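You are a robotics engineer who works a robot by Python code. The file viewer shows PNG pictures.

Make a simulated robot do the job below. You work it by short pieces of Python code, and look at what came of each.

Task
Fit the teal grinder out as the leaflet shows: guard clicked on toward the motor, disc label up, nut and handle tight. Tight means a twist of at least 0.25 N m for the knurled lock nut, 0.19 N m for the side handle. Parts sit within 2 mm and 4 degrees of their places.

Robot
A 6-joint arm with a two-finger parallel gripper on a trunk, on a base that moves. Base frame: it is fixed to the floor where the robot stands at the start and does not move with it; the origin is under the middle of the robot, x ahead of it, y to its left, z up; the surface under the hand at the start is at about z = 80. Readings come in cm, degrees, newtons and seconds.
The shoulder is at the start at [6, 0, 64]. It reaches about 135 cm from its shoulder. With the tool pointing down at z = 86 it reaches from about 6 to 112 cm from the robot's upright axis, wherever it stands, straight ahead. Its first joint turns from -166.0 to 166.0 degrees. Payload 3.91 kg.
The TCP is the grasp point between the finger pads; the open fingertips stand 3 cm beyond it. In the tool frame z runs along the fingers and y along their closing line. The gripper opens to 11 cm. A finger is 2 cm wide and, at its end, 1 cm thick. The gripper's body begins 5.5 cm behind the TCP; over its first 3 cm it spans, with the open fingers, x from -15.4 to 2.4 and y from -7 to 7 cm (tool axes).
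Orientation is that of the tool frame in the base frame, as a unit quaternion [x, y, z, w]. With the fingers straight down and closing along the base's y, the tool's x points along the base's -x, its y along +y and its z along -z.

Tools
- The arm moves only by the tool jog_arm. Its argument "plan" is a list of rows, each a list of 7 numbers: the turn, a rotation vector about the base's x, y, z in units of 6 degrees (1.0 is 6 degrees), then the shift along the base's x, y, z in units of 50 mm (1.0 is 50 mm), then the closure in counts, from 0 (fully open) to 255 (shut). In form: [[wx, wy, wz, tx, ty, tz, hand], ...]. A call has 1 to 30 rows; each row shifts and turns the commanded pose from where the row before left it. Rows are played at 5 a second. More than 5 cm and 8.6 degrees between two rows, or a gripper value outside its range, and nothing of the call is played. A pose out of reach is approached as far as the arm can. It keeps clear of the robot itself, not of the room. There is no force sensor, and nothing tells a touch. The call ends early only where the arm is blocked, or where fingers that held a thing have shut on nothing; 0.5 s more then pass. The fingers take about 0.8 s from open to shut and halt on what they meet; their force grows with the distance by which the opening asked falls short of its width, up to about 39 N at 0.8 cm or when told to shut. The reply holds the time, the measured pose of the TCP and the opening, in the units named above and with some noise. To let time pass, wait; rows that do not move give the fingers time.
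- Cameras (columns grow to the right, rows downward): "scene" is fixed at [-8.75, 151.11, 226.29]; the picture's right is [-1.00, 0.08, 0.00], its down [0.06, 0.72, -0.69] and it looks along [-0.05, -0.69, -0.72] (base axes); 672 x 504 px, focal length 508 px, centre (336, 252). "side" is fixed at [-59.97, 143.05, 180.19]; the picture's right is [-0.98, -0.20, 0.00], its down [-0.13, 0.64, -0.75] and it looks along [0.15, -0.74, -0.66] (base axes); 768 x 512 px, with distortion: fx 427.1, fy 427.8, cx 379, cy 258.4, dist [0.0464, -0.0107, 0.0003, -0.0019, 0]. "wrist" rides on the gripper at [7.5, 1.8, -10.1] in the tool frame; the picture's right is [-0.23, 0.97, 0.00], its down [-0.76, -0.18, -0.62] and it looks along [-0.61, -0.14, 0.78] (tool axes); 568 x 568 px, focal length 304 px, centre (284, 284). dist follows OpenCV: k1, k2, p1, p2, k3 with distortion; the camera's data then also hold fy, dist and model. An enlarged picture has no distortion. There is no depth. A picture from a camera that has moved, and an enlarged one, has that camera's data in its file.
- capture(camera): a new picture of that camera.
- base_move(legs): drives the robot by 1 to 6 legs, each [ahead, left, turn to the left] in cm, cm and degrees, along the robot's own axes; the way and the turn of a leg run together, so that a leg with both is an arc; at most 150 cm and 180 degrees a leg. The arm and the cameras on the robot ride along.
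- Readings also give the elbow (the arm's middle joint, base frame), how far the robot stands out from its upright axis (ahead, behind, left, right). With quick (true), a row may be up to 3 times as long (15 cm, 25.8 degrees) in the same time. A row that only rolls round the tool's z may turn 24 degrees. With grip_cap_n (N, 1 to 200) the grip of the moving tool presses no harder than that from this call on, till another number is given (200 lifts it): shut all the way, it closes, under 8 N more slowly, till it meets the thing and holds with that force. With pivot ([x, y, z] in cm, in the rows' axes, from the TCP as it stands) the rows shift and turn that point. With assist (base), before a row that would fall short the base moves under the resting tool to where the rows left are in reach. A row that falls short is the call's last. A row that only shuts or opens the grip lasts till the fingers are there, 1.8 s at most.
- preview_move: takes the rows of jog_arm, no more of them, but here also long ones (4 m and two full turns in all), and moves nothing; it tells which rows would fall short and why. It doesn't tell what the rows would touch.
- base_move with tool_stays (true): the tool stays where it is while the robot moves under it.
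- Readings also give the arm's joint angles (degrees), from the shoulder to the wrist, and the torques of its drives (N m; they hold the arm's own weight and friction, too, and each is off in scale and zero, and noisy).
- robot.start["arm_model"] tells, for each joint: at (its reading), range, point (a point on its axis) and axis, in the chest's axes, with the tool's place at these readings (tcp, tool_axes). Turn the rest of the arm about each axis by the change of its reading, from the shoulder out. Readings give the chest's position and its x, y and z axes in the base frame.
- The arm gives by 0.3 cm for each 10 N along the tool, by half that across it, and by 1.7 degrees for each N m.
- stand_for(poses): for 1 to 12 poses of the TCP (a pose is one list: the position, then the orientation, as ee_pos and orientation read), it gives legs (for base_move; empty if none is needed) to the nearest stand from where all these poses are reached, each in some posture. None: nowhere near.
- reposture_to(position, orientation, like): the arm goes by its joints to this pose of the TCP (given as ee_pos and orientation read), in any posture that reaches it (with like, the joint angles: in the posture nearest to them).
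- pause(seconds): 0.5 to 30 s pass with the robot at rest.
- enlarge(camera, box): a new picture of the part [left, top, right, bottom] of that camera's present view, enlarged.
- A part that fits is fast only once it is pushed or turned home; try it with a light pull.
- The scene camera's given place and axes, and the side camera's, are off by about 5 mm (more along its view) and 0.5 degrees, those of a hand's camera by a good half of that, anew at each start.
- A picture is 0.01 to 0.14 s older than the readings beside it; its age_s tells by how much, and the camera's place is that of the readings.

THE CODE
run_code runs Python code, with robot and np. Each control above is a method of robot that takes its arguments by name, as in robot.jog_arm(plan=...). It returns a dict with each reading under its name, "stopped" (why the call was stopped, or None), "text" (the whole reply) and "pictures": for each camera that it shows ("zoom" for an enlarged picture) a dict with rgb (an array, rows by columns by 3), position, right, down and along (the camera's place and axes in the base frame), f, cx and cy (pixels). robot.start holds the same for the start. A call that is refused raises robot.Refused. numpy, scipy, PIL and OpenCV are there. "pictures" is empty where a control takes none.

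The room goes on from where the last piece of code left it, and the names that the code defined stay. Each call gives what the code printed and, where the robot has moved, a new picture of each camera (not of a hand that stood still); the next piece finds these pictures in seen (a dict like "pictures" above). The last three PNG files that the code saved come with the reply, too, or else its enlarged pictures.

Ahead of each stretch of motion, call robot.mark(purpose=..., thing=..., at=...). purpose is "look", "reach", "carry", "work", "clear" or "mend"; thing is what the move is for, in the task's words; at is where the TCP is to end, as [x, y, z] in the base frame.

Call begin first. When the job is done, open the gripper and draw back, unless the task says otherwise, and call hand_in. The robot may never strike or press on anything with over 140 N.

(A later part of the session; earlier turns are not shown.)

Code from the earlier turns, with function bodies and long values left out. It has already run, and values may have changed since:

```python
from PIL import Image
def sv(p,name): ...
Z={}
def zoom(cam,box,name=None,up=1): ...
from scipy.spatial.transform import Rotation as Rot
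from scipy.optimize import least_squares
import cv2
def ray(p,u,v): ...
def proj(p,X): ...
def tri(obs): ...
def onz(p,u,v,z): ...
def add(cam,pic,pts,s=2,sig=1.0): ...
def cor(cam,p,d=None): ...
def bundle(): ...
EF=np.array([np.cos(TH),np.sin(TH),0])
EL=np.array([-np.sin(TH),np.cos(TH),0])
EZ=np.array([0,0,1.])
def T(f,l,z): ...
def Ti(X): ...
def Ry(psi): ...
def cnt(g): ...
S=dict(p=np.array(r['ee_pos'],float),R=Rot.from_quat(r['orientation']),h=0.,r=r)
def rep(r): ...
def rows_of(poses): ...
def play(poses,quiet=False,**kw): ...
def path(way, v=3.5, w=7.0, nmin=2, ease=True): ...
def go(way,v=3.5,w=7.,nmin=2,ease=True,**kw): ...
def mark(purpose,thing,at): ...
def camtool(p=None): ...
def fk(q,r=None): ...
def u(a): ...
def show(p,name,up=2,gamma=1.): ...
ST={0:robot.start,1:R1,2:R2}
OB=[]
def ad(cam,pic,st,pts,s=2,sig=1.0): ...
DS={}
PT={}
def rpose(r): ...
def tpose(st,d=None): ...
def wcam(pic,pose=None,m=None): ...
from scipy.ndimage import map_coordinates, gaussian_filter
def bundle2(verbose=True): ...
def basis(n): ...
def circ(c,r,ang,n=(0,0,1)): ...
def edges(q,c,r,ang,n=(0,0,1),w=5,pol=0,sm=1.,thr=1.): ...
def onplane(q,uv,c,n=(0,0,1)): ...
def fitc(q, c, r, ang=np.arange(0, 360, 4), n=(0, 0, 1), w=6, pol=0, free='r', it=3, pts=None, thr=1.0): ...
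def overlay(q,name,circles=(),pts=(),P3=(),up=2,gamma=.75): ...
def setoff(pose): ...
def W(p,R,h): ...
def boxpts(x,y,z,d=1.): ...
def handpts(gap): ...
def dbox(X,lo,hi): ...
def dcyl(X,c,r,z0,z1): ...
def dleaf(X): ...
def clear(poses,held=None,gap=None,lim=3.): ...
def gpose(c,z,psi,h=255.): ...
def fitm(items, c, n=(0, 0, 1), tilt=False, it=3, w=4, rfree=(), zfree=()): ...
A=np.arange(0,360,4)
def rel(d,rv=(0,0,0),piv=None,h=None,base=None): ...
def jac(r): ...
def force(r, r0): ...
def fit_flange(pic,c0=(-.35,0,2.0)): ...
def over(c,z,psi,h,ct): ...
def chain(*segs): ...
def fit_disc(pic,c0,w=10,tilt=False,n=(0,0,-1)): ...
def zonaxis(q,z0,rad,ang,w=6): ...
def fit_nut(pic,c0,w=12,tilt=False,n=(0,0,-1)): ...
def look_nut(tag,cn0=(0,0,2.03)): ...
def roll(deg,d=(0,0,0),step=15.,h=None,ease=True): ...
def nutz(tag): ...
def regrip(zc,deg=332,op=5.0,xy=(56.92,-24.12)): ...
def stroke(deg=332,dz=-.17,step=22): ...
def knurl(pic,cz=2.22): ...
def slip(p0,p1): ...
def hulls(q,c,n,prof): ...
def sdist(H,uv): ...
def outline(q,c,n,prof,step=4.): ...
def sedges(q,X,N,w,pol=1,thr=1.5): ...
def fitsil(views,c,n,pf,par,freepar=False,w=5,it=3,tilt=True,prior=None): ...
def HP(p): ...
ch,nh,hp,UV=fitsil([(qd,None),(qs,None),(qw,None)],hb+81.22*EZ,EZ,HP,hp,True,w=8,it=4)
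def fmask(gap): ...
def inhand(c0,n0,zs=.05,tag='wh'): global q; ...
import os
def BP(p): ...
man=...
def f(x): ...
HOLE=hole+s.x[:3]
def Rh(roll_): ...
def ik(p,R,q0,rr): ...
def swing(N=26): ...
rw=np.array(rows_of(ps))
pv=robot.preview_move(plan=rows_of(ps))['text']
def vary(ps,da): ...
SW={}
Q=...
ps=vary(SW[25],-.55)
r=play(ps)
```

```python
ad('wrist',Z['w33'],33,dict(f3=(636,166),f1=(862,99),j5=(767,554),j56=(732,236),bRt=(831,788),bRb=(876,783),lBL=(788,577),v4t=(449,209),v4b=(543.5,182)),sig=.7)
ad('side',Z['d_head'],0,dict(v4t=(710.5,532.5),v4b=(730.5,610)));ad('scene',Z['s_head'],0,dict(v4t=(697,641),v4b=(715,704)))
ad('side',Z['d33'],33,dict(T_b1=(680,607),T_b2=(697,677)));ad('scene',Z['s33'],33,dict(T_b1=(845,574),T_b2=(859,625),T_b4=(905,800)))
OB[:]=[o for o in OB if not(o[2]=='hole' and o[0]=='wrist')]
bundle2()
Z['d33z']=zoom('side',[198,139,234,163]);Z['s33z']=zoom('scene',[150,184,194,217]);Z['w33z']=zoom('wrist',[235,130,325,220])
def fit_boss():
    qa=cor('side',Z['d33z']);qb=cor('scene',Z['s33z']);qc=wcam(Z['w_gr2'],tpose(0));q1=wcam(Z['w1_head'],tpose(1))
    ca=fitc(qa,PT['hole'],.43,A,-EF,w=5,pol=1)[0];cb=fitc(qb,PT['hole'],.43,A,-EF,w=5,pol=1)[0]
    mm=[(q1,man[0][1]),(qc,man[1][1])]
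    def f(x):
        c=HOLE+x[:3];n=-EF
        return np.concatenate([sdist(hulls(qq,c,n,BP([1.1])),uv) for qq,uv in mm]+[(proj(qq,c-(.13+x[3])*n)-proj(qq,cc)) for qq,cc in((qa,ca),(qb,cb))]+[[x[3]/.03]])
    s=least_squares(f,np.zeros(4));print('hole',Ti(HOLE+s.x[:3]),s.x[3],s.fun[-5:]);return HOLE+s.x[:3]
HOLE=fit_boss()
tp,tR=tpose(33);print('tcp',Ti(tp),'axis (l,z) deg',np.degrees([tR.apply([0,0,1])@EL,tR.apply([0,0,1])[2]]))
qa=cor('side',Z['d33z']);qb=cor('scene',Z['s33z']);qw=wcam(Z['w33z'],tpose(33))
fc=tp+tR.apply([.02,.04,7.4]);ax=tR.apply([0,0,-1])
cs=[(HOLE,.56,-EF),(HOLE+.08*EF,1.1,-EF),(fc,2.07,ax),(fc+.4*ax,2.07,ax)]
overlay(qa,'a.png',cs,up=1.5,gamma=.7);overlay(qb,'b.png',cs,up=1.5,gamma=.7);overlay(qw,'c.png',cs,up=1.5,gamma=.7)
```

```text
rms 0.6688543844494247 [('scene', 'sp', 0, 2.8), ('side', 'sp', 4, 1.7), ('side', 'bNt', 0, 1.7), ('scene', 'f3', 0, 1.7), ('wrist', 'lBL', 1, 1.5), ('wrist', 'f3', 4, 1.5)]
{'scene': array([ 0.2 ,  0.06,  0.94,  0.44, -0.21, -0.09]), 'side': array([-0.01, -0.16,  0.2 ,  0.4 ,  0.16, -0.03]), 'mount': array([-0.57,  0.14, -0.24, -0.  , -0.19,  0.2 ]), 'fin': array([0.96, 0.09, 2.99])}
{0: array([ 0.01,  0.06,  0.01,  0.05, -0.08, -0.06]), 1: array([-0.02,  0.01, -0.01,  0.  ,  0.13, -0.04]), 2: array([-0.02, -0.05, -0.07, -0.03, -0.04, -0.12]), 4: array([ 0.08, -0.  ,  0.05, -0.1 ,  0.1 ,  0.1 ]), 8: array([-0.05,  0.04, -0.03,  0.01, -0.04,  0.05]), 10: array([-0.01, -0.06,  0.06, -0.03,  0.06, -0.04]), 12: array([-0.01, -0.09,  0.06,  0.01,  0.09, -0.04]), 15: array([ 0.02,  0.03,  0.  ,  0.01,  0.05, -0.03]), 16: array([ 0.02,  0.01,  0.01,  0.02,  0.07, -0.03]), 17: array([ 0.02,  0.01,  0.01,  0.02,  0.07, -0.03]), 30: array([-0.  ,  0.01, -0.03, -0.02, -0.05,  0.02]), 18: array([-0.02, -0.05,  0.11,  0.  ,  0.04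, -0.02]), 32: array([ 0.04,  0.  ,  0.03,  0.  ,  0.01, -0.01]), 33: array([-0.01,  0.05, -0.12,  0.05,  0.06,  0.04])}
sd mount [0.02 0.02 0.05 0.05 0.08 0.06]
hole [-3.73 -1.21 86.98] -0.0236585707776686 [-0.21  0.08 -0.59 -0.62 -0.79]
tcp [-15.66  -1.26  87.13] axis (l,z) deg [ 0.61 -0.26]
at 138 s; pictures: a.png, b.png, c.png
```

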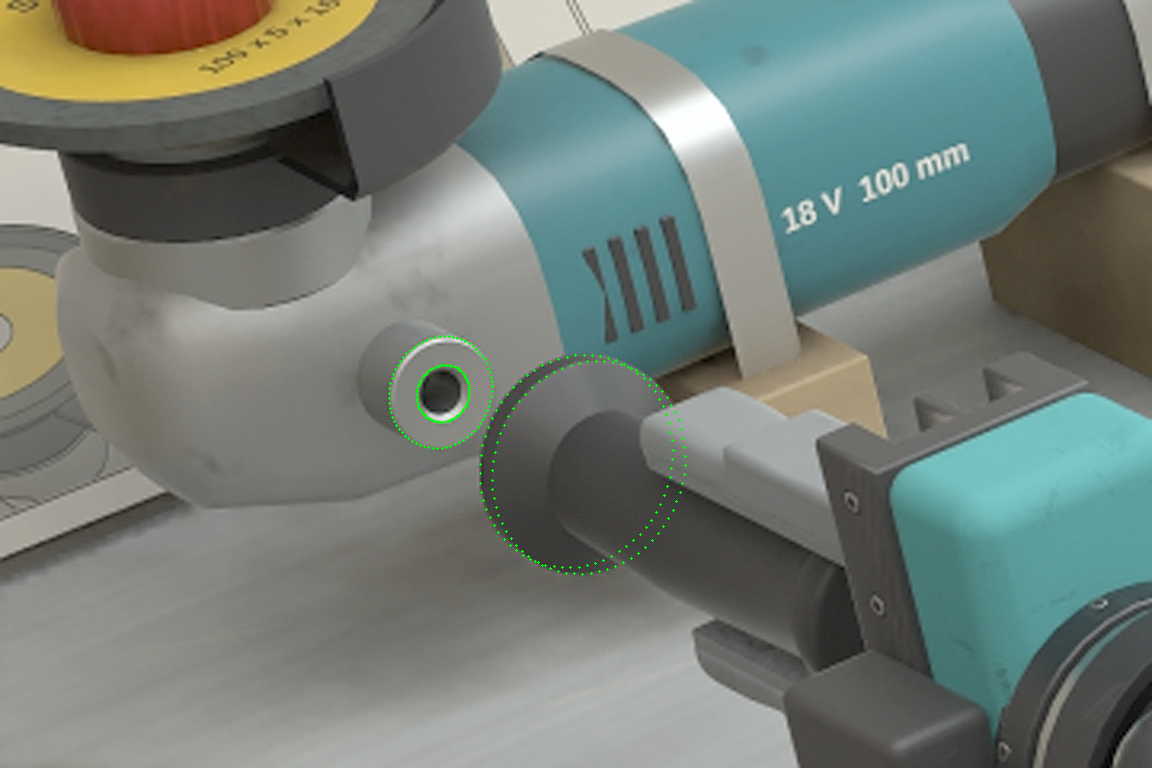

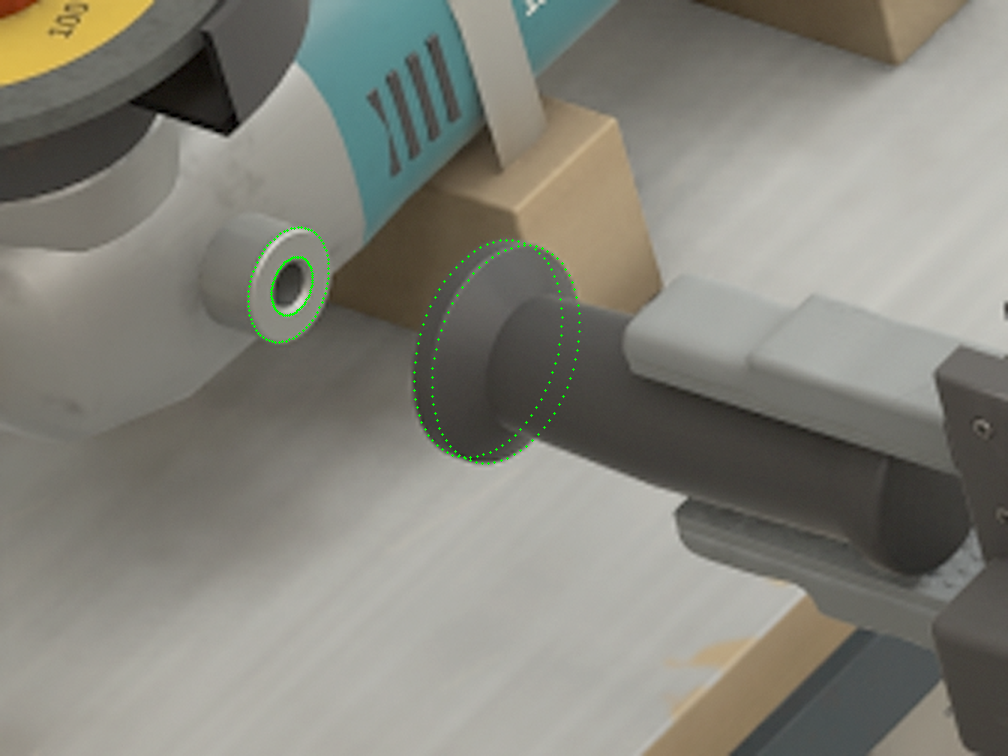

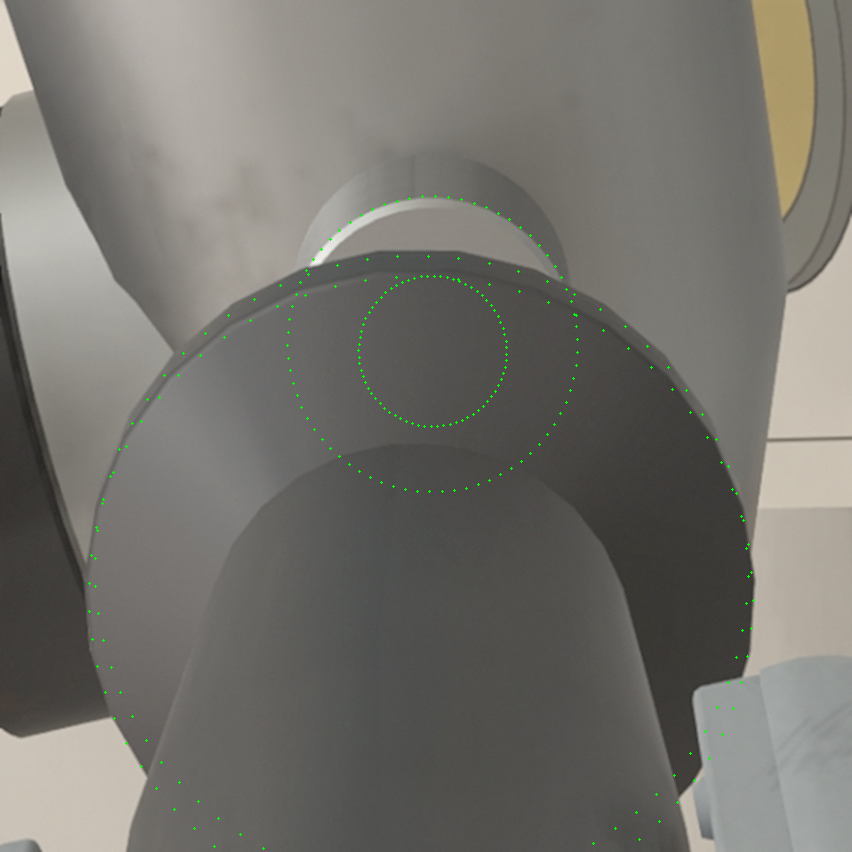

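```python
TIP=np.array([.035,.045,8.72])
setoff(tpose(33))
def hpose(ftip,roll_=-90,h=255.,tip=TIP): R=Rh(roll_);return W(HOLE+ftip*EF-R.apply(tip),R,h)
REF=[o for o in OB if o[6]==33];BOX={'wrist':[100,0,460,360],'side':[185,118,281,182],'scene':[130,160,230,235]}
def match(p0,uv0,p1,uv1,hw=8,sr=10):
    g0=cv2.cvtColor(p0['rgb'],cv2.COLOR_RGB2GRAY).astype(np.float32);g1=cv2.cvtColor(p1['rgb'],cv2.COLOR_RGB2GRAY).astype(np.float32)
    up=lambda g,c,h:cv2.resize(cv2.getRectSubPix(g,(2*h+1,2*h+1),(float(c[0]-.5),float(c[1]-.5))),None,fx=5,fy=5,interpolation=cv2.INTER_CUBIC)
    m=cv2.matchTemplate(up(g1,uv1,hw+sr),up(g0,uv0,hw),cv2.TM_CCOEFF_NORMED);_,mx,_,loc=cv2.minMaxLoc(m);return np.array(uv1)+np.array(loc)/5-sr,mx
def track(d0=None):
    ST['x']=S['r'];d0=DS[33] if d0 is None else d0;pics={c:zoom(c,BOX[c]) for c in BOX};ob=[]
    def pr(c,n,d):
        po=tpose('x',d);X=po[0]+po[1].apply(PT[n]) if n[:2]=='T_' else PT[n]
        return proj(wcam(pics[c],po) if c=='wrist' else cor(c,pics[c]),X)
    for c,p,n,uu,vv,s,st in REF:
        x=pr(c,n,d0)
        if x.min()<20 or x.max()>pics[c]['rgb'].shape[1]-20: continue
        y,sc=match(p,(uu,vv),pics[c],x,hw=4 if n[0]=='v' else 7,sr=7)
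        if sc>.8: ob.append((c,n,y))
    s=least_squares(lambda d:np.concatenate([(pr(c,n,d)-y)/.6 for c,n,y in ob]+[(d-d0)/[.12,.12,.12,.15,.15,.15]]),d0,loss='soft_l1')
    tp,tR=tpose('x',s.x);print(len(ob),'pts, res',np.abs(s.fun).max().round(1),'d',s.x,'tip-hole (f,l,z)',Ti(tp+tR.apply(TIP))-Ti(HOLE),'axis',np.degrees([tR.apply([0,0,1])@EL,tR.apply([0,0,1])[2]]));return tp,tR
def hview(tp,tR,tag):
    fc=tp+tR.apply([.03,.04,7.4]);ax=tR.apply([0,0,-1]);cs=[(HOLE+.08*EF,1.1,-EF),(fc,2.09,ax)];ims=[]
    for cam,box in(('side',[198,139,234,163]),('scene',[150,184,194,217]),('wrist',[220,120,340,240])):
        p=zoom(cam,box);Z[tag+cam]=p;overlay(wcam(p,(tp,tR)) if cam=='wrist' else cor(cam,p),'t.png',cs,up=1,gamma=.7);a=np.array(Image.open('t.png'));ims.append(a[:504,100:600] if cam=='side' else a[:504,:568])
    os.remove('t.png');Image.fromarray(np.hstack(ims)).save('a.png')
r=go([hpose(-2.2),hpose(-.4)],v=.5)
tp,tR=track();hview(tp,tR,'h34')
```

```text
offset [-0.48  0.15  0.34] [0.15 0.21 0.61]
t 141.0 stop None pos [44.48, -18.41, 86.81] err [-0.48  0.16  0.12] roterr [-0.16 -0.06  0.64] gap 3.22
   q [29.3, 1.8, 0.0, 134.1, -0.3, -46.5, -90.0] tau [-1.54, -18.8, 2.11, -18.71, 0.41, -2.02, -0.14]
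14 pts, res 3.5 d [-0.06 -0.08  0.09  0.02  0.07  0.03] tip-hole (f,l,z) [-0.42 -0.08 -0.08] axis [0.06 0.32]
at 141 s; pictures: scene, wrist, side, a.png
```

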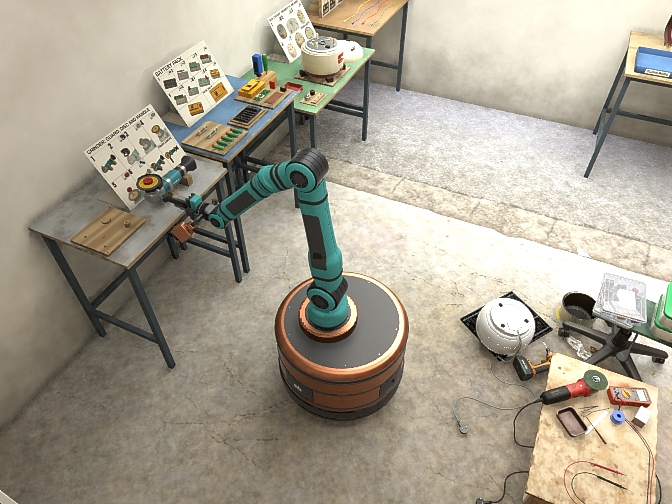

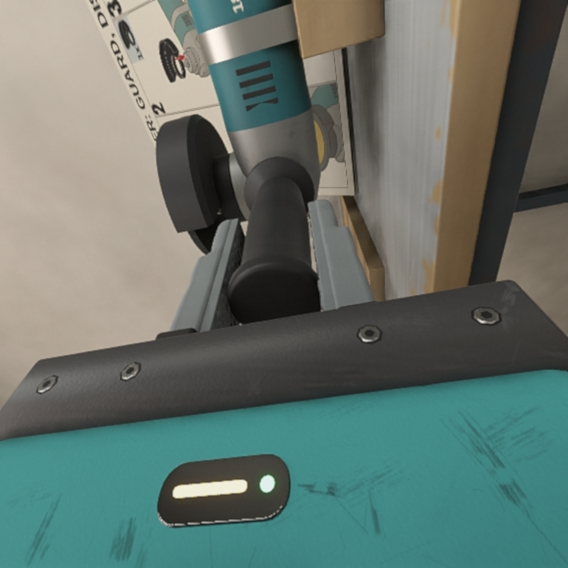

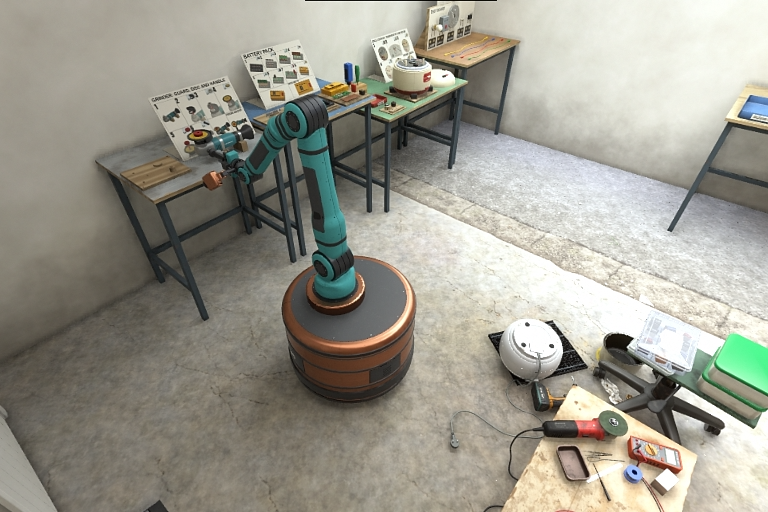

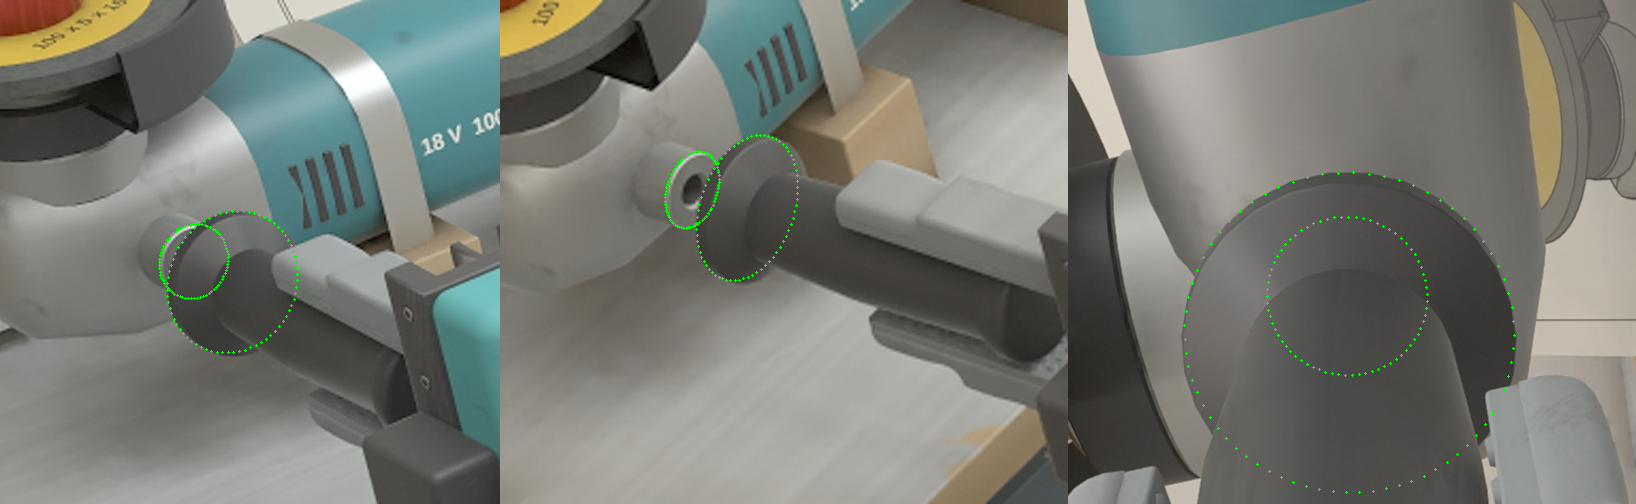

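```python
r0=S['r'];w1=rel(.12*EF+.08*EL+.08*EZ)
r=go([w1,rel(.72*EF,base=w1)],v=.17,ease=False);force(r,r0)
tp,tR=track(np.array([-.03,0,0,.03,.06,.03]));hview(tp,tR,'h35')
```

```text
t 142.5 stop None pos [45.18, -18.74, 87.1] err [-0.56  0.17  0.33] roterr [-0.21  0.19  0.75] gap 3.22
   q [29.1, 2.5, 0.0, 133.2, -0.1, -46.0, -90.1] tau [-2.41, -20.1, 3.0, -20.88, 0.37, -2.73, -0.03]
   dtau [-0.87 -1.3  -2.17 -0.04 -0.71  0.11] F [2.16 0.24 2.47] F(f,l,z) [1.78 1.26 2.47]
14 pts, res 1.9 d [ 0.06 -0.05 -0.09  0.09 -0.01 -0.02] tip-hole (f,l,z) [0.44 0.06 0.  ] axis [0.12 0.16]
at 143 s; pictures: scene, wrist, side, a.png
```

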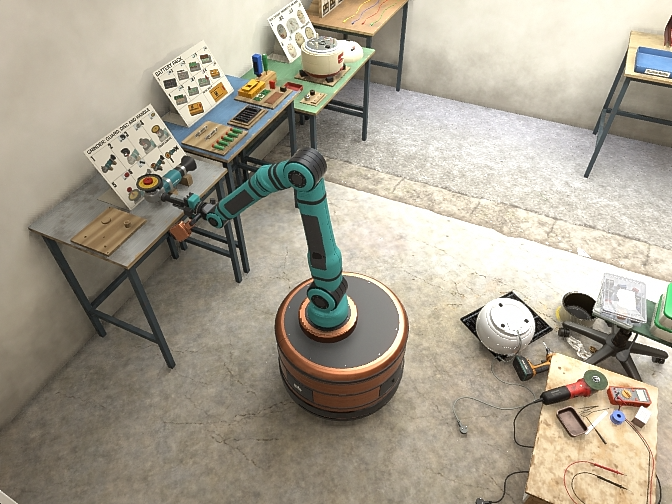

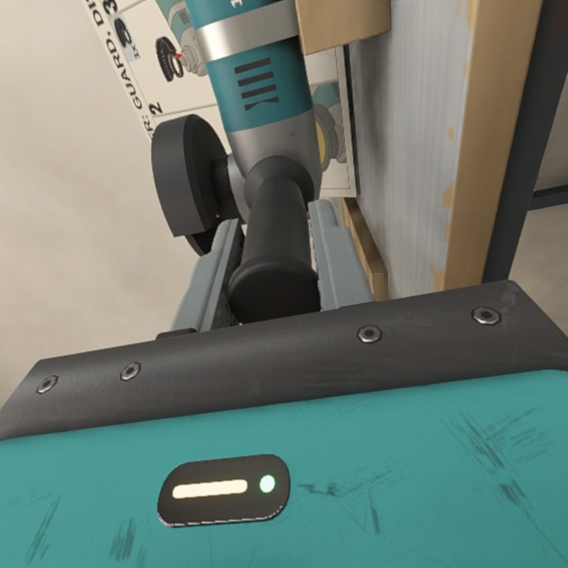

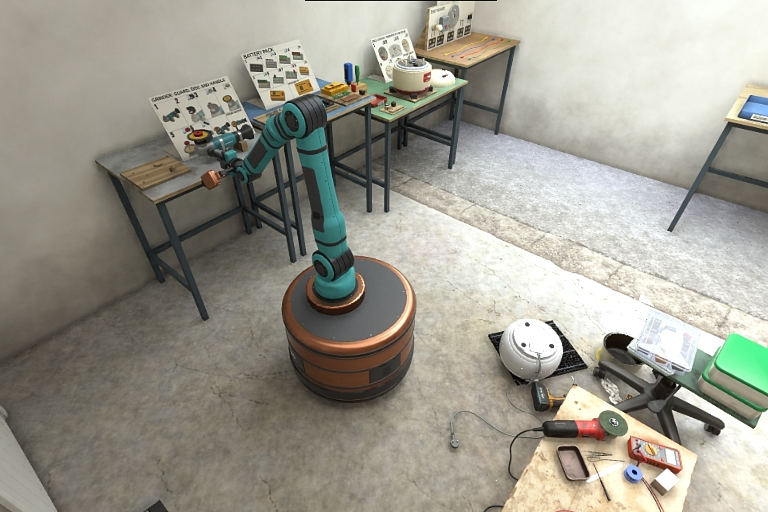

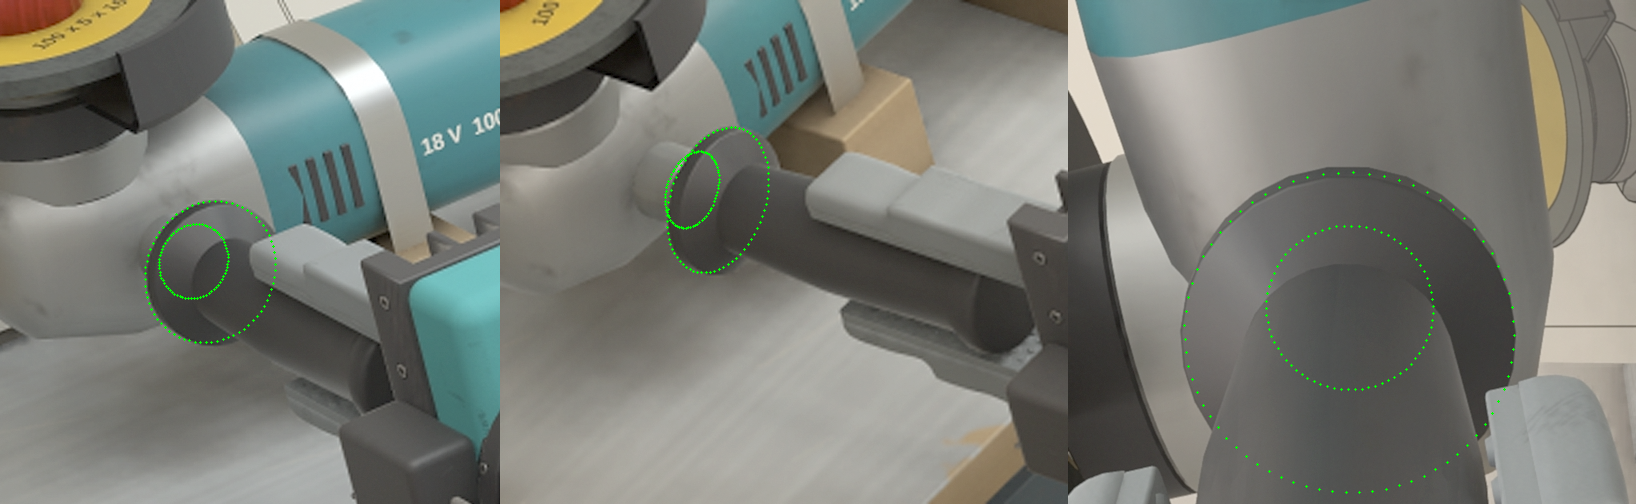

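```python
r=go([rel(.35*EF-.04*EL)],v=.17,ease=False);force(r,r0)
tp,tR=track(np.array([0,0,0,.03,.06,.03]));hview(tp,tR,'h36')
```

```text
t 143.3 stop None pos [45.18, -18.74, 87.1] err [-0.84  0.37  0.33] roterr [-0.21  0.19  0.75] gap 3.22
   q [29.2, 2.5, 0.0, 133.1, -0.1, -46.0, -90.1] tau [-1.66, -17.84, 2.82, -23.55, 0.37, -2.4, -0.12]
   dtau [-0.12  0.96 -4.84 -0.04 -0.38  0.02] F [ 8.88 -4.75  2.  ] F(f,l,z) [10.07  0.17  2.  ]
14 pts, res 2.2 d [ 0.06 -0.05 -0.09  0.08 -0.01 -0.  ] tip-hole (f,l,z) [0.44 0.07 0.  ] axis [0.14 0.17]
at 143 s; pictures: scene, wrist, side, a.png
```

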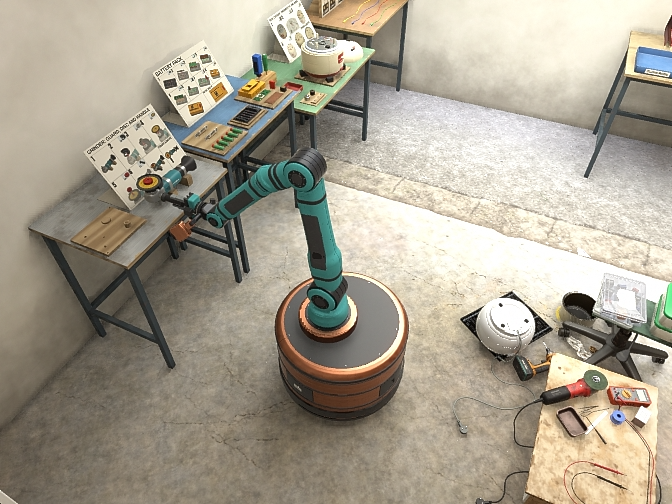

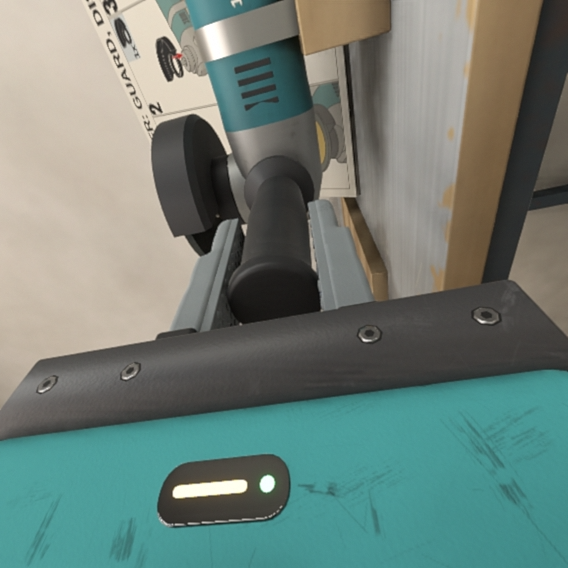

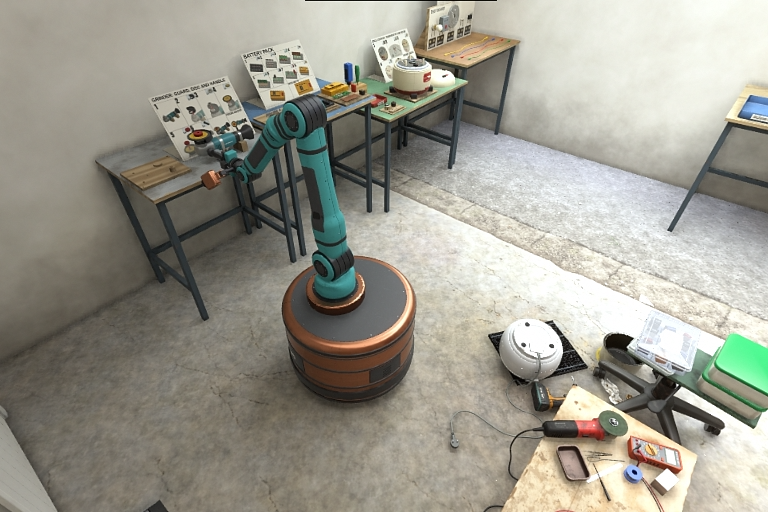

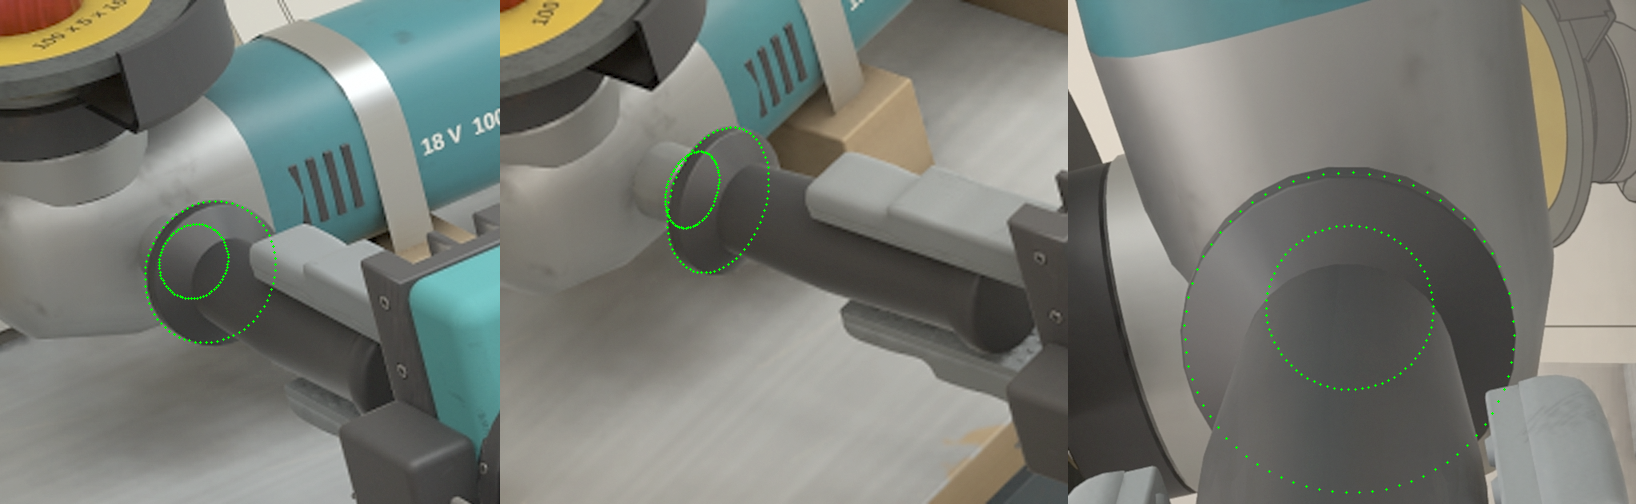

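```python
def flangef(tag):
    out=[];ims=[]
    for cam,box in(('side',[198,139,234,163]),('scene',[150,184,194,217])):
        p=zoom(cam,box);Z[tag+cam]=p;q=cor(cam,p);g=gaussian_filter(p['rgb'].astype(float).mean(2),1.)
        ang=np.arange(0,360,3);X=circ(HOLE,2.09,ang,-EF)-HOLE;v=q['position']-HOLE;v-=EF*(v@EF);v/=np.linalg.norm(v);X=X[X@v>1.2]
        fs=np.arange(-1.3,.3,.005);sc=[]
        for f_ in fs:
            i=proj(q,HOLE+f_*EF+X*.975)-.5;o=proj(q,HOLE+f_*EF+X*1.025)-.5
            sc.append(np.mean(np.log(map_coordinates(g,o.T[::-1],order=1)+5)-np.log(map_coordinates(g,i.T[::-1],order=1)+5)))
        out.append((round(float(fs[np.argmax(sc)]),3),round(float(max(sc)),2)));ims.append((255*(p['rgb'][:504]/255.)**.7).astype(np.uint8))
    Image.fromarray(np.hstack(ims)).save('b.png');print('flange rim from boss face',out,'tcp',Ti(S['r']['ee_pos'])-Ti(HOLE));return out
flangef('h36')
S['R']=Rh(-90);mark('work','side handle',HOLE-7.5*EF)
r=play(roll(120,-.03*EF,step=15));force(r,r0);flangef('h37')
```

```text
flange rim from boss face [(-0.875, 0.63), (-0.86, 0.49)] tcp [-8.35  0.09  0.12]
t 145.7 stop None pos [45.31, -18.94, 87.05] err [-0.69  0.16  0.28] roterr [-0.08  0.4  -0.15] gap 3.22
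   q [29.0, 2.4, 0.0, 133.0, 0.5, -45.2, 29.4] tau [-7.59, -18.46, 3.06, -22.91, -1.0, -2.45, -0.33]
   dtau [-6.05  0.34 -4.2  -1.41 -0.43 -0.19] F [11.18  3.77  2.18] F(f,l,z) [7.93 8.73 2.18]
flange rim from boss face [(-0.83, 0.62), (-0.825, 0.47)] tcp [-8.14 -0.02  0.07]
at 146 s; pictures: scene, wrist, side, b.png
```

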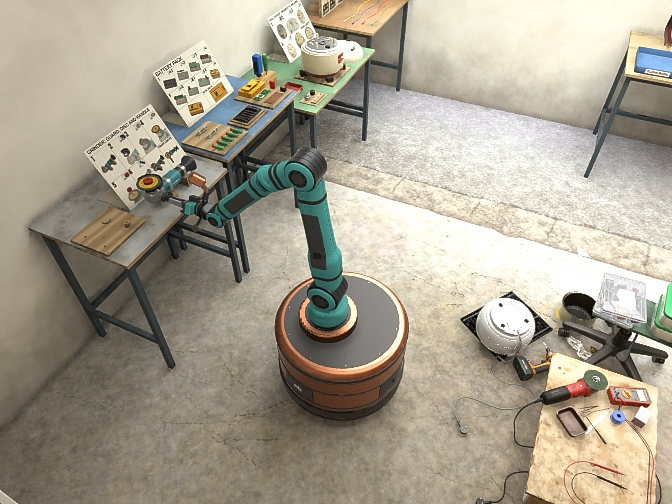

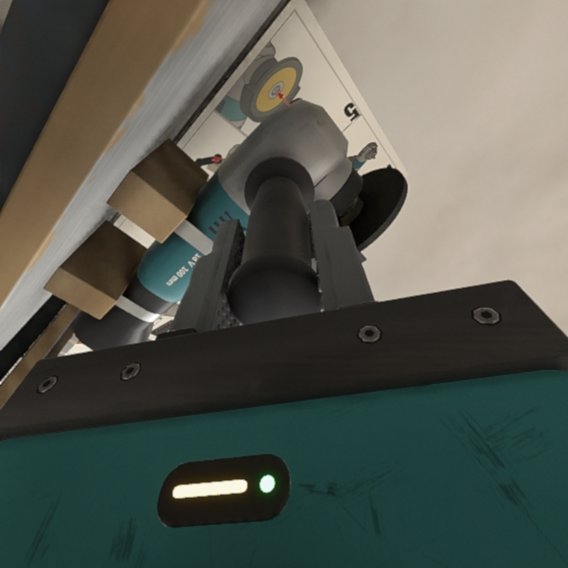

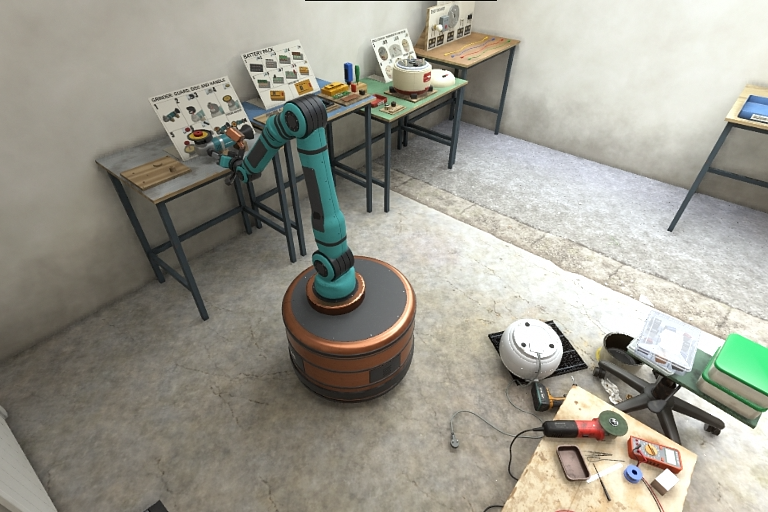

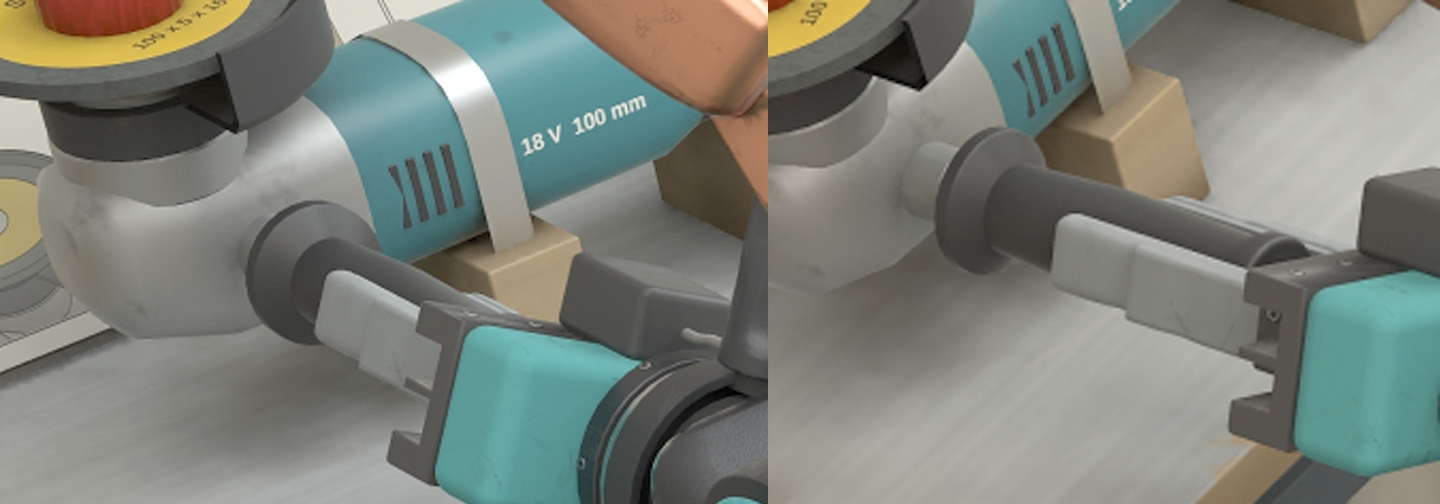

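```python
r=play(roll(136,-.04*EF-.04*EL,step=20));force(r,r0);flangef('h38')
r=go([rel(-.38*EF)],v=.2,ease=False);force(r,r0);flangef('h39');print(Ti(S['p'])-Ti(HOLE))
```

```text
t 147.8 stop None pos [45.16, -18.89, 87.0] err [-0.78  0.22  0.23] roterr [-0.64 -0.17  0.27] gap 3.22
   q [29.3, 2.6, 0.0, 133.1, -0.4, -46.4, 165.9] tau [-4.48, -19.95, 2.03, -21.91, -0.24, -2.55, -0.23]
   dtau [-2.94 -1.15 -3.2  -0.65 -0.53 -0.09] F [5.43 1.83 2.95] F(f,l,z) [3.85 4.24 2.95]
flange rim from boss face [(-0.785, 0.63), (-0.775, 0.47)] tcp [-8.3  -0.05  0.02]
t 148.5 stop None pos [45.16, -18.89, 86.99] err [-0.45  0.04  0.22] roterr [-0.32 -0.25  0.26] gap 3.22
   q [29.3, 2.6, 0.0, 133.1, -0.5, -46.3, 166.1] tau [-3.46, -21.16, 2.32, -18.39, -0.19, -2.29, -0.23]
   dtau [-1.92 -2.36  0.32 -0.6  -0.27 -0.09] F [-2.4   4.51  1.96] F(f,l,z) [-4.29  2.77  1.96]
flange rim from boss face [(-0.785, 0.63), (-0.775, 0.47)] tcp [-8.3  -0.05  0.01]
[-7.88  0.13 -0.22]
at 148 s; pictures: scene, wrist, side, b.png
```

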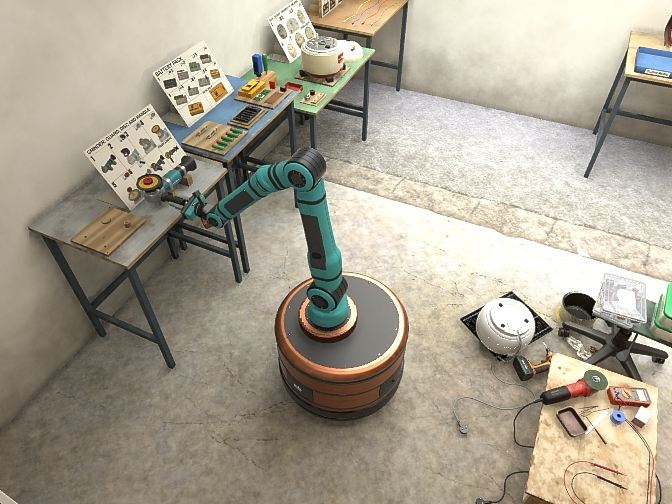

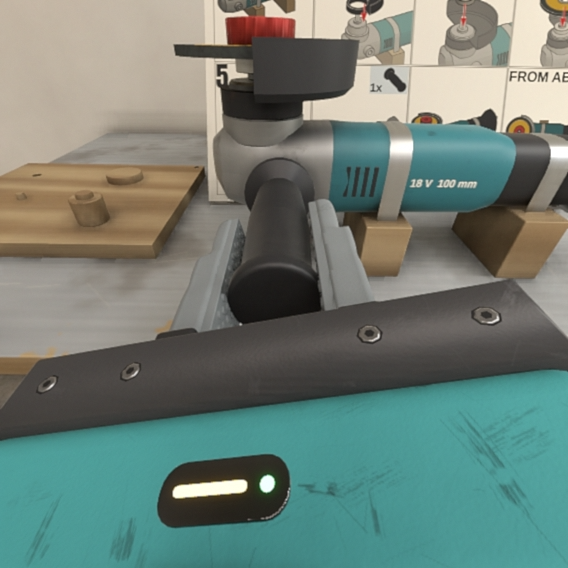

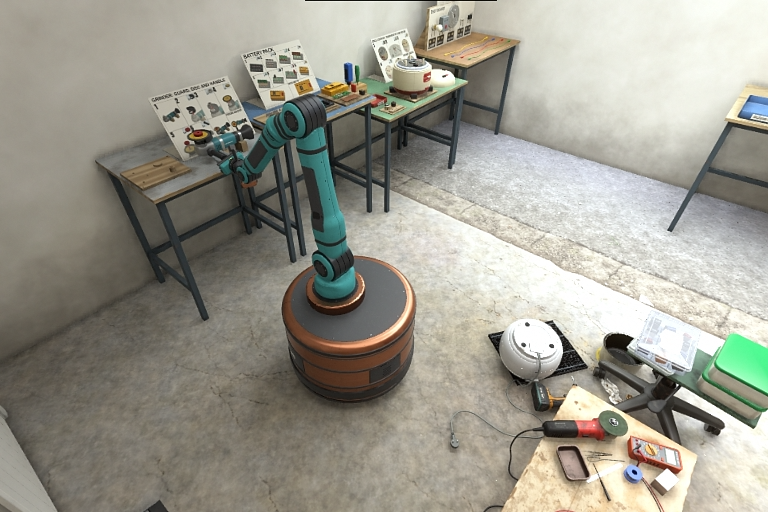

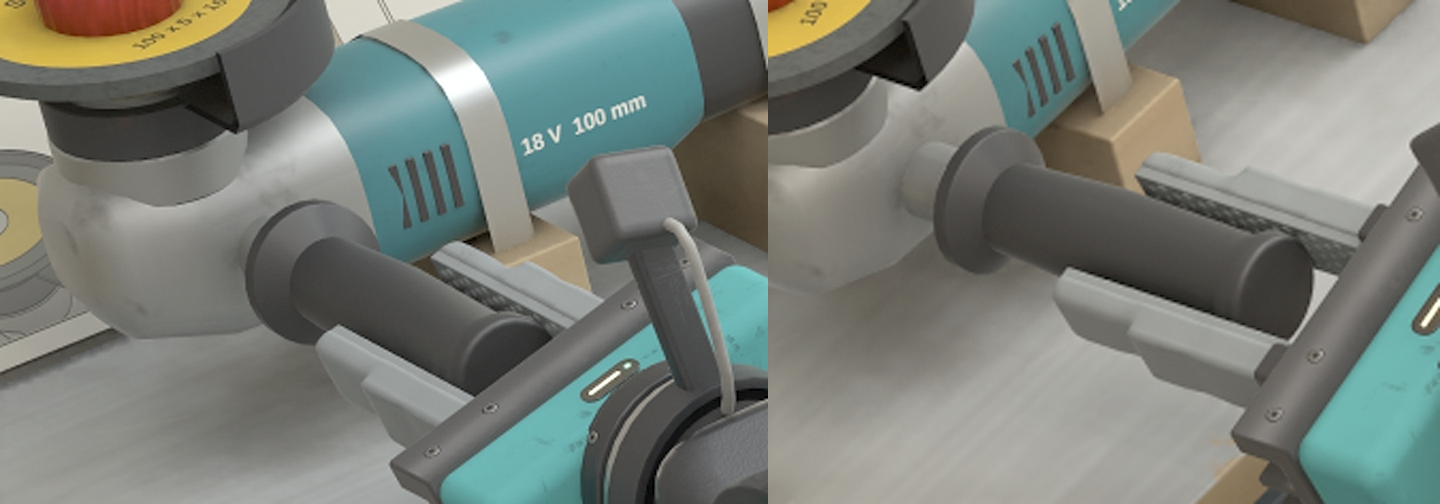

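```python
def hregrip(d,deg=332,op=4.6):
    w0=rel(d,h=cnt(op));sv_=(S['p'],S['R'],S['h'])
    S['p'],S['R'],S['h']=w0;ps=[w0,w0]+roll(-deg,step=23.8);S['p'],S['R'],S['h']=sv_
    return play(ps)
def hstroke(deg=332,step=22,**kw):
    w0=rel((0,0,0),h=255);h0=S['h'];S['h']=255.;ps=[w0]+roll(deg,EF*.135*deg/360,step=step);S['h']=h0
    return play(ps,**kw)
r=hregrip(.15*EF-.03*EL);rf=r;o=flangef('h40')
Z['wh2']=zoom('wrist',[170,110,400,340]);q=wcam(Z['wh2'])
c,n,_,UV=fitsil([(q,fmask(r['finger_gap']))],[0,0,7.55],[0,0,-1],HP,hp,w=8,prior=lambda c,n:np.r_[(c[2]-7.55)/.05])
overlay(q,'a.png',[(c+h*n,r_,n) for h,r_ in HP(hp)],UV[0],gamma=.6,up=1.5)
if abs(o[0][0]+.785)<.03 and abs(o[1][0]+.775)<.03:
    r=hstroke();force(r,rf);flangef('h41')
```

```text
t 152.4 stop None pos [45.29, -18.83, 87.02] err [-0.44  0.2   0.25] roterr [-0.06  0.08  0.4 ] gap 4.63
   q [29.4, 2.4, 0.0, 133.0, -1.0, -45.6, -165.4] tau [-1.85, -18.43, 1.99, -17.68, 0.28, -1.78, -0.2]
flange rim from boss face [(-0.79, 0.63), (-0.78, 0.47)] tcp [-8.21  0.07  0.04]
c [-0.113  0.093  7.636] n [ -0.06  -0.54 -57.29]  med 0.3 [258]
t 156.9 stop None pos [45.48, -18.85, 87.09] err [-0.35  0.24  0.32] roterr [-0.14 -0.21  0.27] gap 3.18
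   q [29.2, 2.6, 0.0, 132.9, -0.6, -46.0, 166.6] tau [-4.94, -17.53, 2.18, -18.7, -0.31, -1.45, -0.27]
   dtau [-3.09  0.9  -1.02 -0.59  0.33 -0.07] F [ 4.99  2.32 -0.21] F(f,l,z) [ 3.23  4.45 -0.21]
flange rim from boss face [(-0.675, 0.63), (-0.66, 0.46)] tcp [-8.04  0.14  0.11]
at 157 s; pictures: scene, wrist, side, a.png, b.png
```

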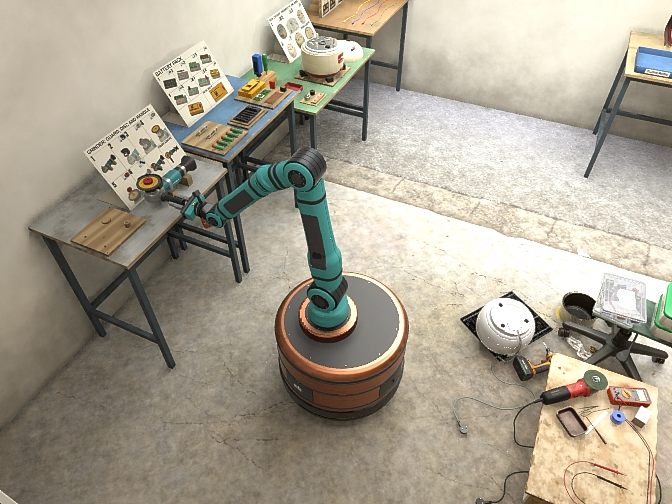

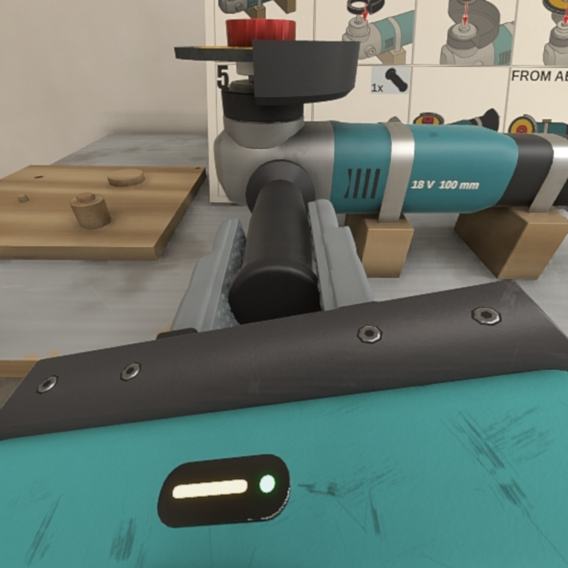

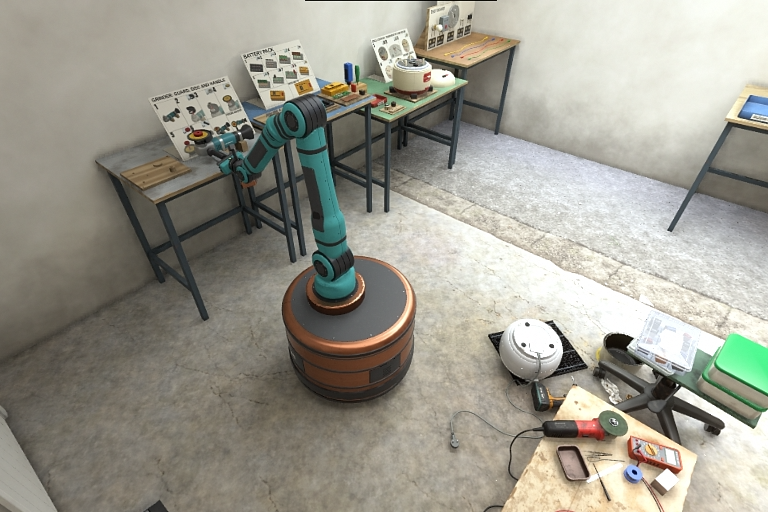

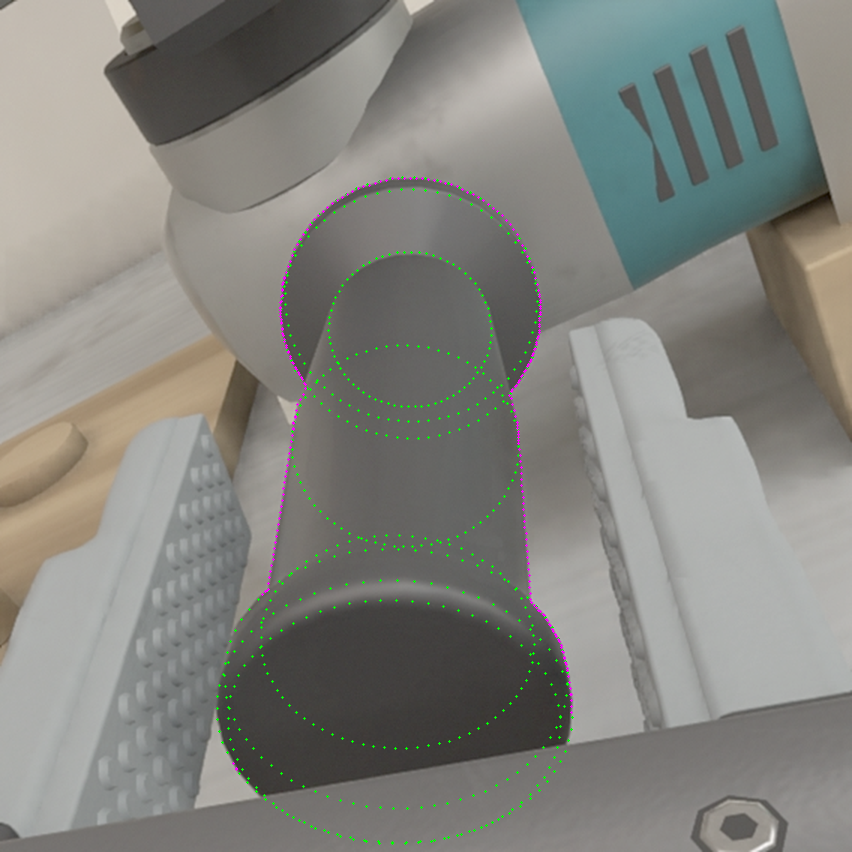

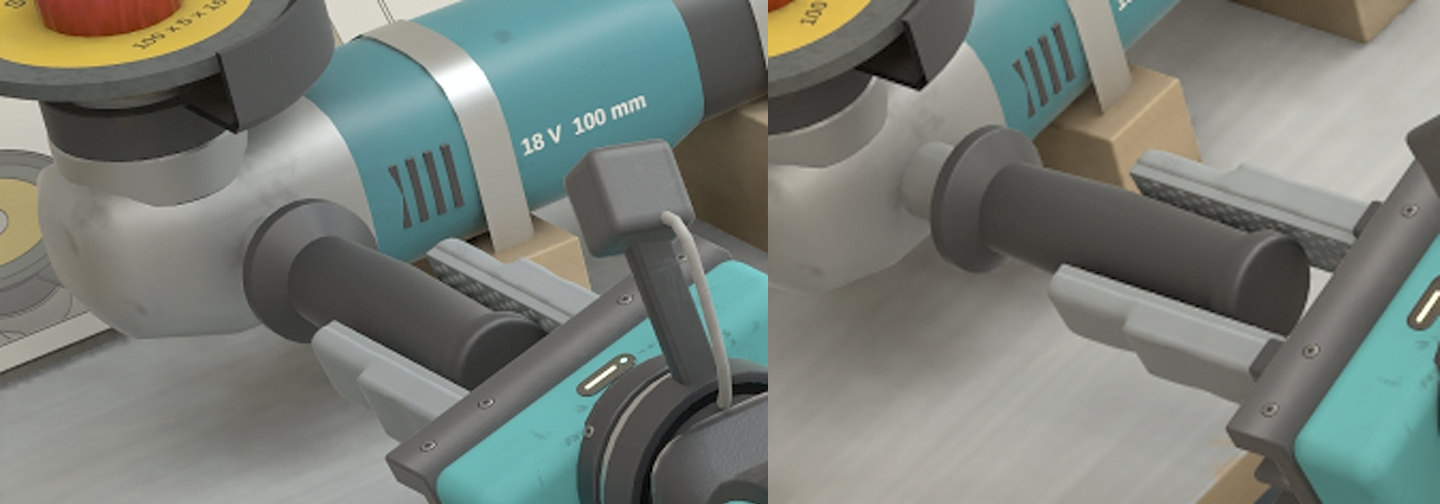

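```python
print(S['p'],S['h'],Ti(S['p']))
print(S['r']['text'])
```

```text
[ 45.83 -19.09  86.77] 255.0 [-11.34  -1.1   86.77]
t: 156.9
ee_pos: [45.48, -18.85, 87.09]
orientation: [0.7, -0.091, 0.66, 0.259]
finger_gap: 3.18
joint angles: [29.2, 2.6, 0.0, 132.9, -0.6, -46.0, 166.6]
joint torques: [-4.94, -17.53, 2.18, -18.7, -0.31, -1.45, -0.27]
elbow: [-9.29, 11.23, 122.59]
joints allow a turn about the tool's z of: [0.0, -340.0]
robot x, y, heading: [-21.44, 14.93, -0.1]
stands out: [70.9, 30.5, 30.5, 38.7]
chest position: [-15.42, 14.75, 64.0]
chest axes: [[1.0, 0.001, -0.0023], [-0.001, 1.0, 0.0011], [0.0023, -0.0011, 1.0]]
at 157 s; pictures: none, as the robot has not moved
```

```python
rf=hregrip(-0.05*EL-0.04*EZ)
r=hstroke()
force(r,rf);flangef('c1')
```

```text
t 161.2 stop None pos [45.48, -18.92, 86.97] err [-0.33  0.21  0.24] roterr [-0.1  -0.08  0.38] gap 4.62
   q [29.2, 2.7, 0.0, 132.8, -0.6, -45.8, -165.6] tau [-1.43, -18.34, 2.47, -18.08, 0.36, -2.04, -0.09]
t 165.7 stop None pos [45.65, -18.95, 87.08] err [-0.27  0.24  0.35] roterr [ 0.11 -0.18  0.31] gap 3.23
   q [29.2, 2.8, 0.0, 132.7, -0.6, -45.7, 166.6] tau [-6.2, -20.69, 1.78, -18.38, -0.76, -2.17, -0.16]
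   dtau [-4.77 -2.35 -0.3  -1.12 -0.13 -0.07] F [0.56 7.52 2.31] F(f,l,z) [-3.17  6.84  2.31]
flange rim from boss face [(-0.56, 0.62), (-0.545, 0.47)] tcp [-7.84  0.14  0.1 ]
at 166 s; pictures: scene, wrist, side, b.png
```

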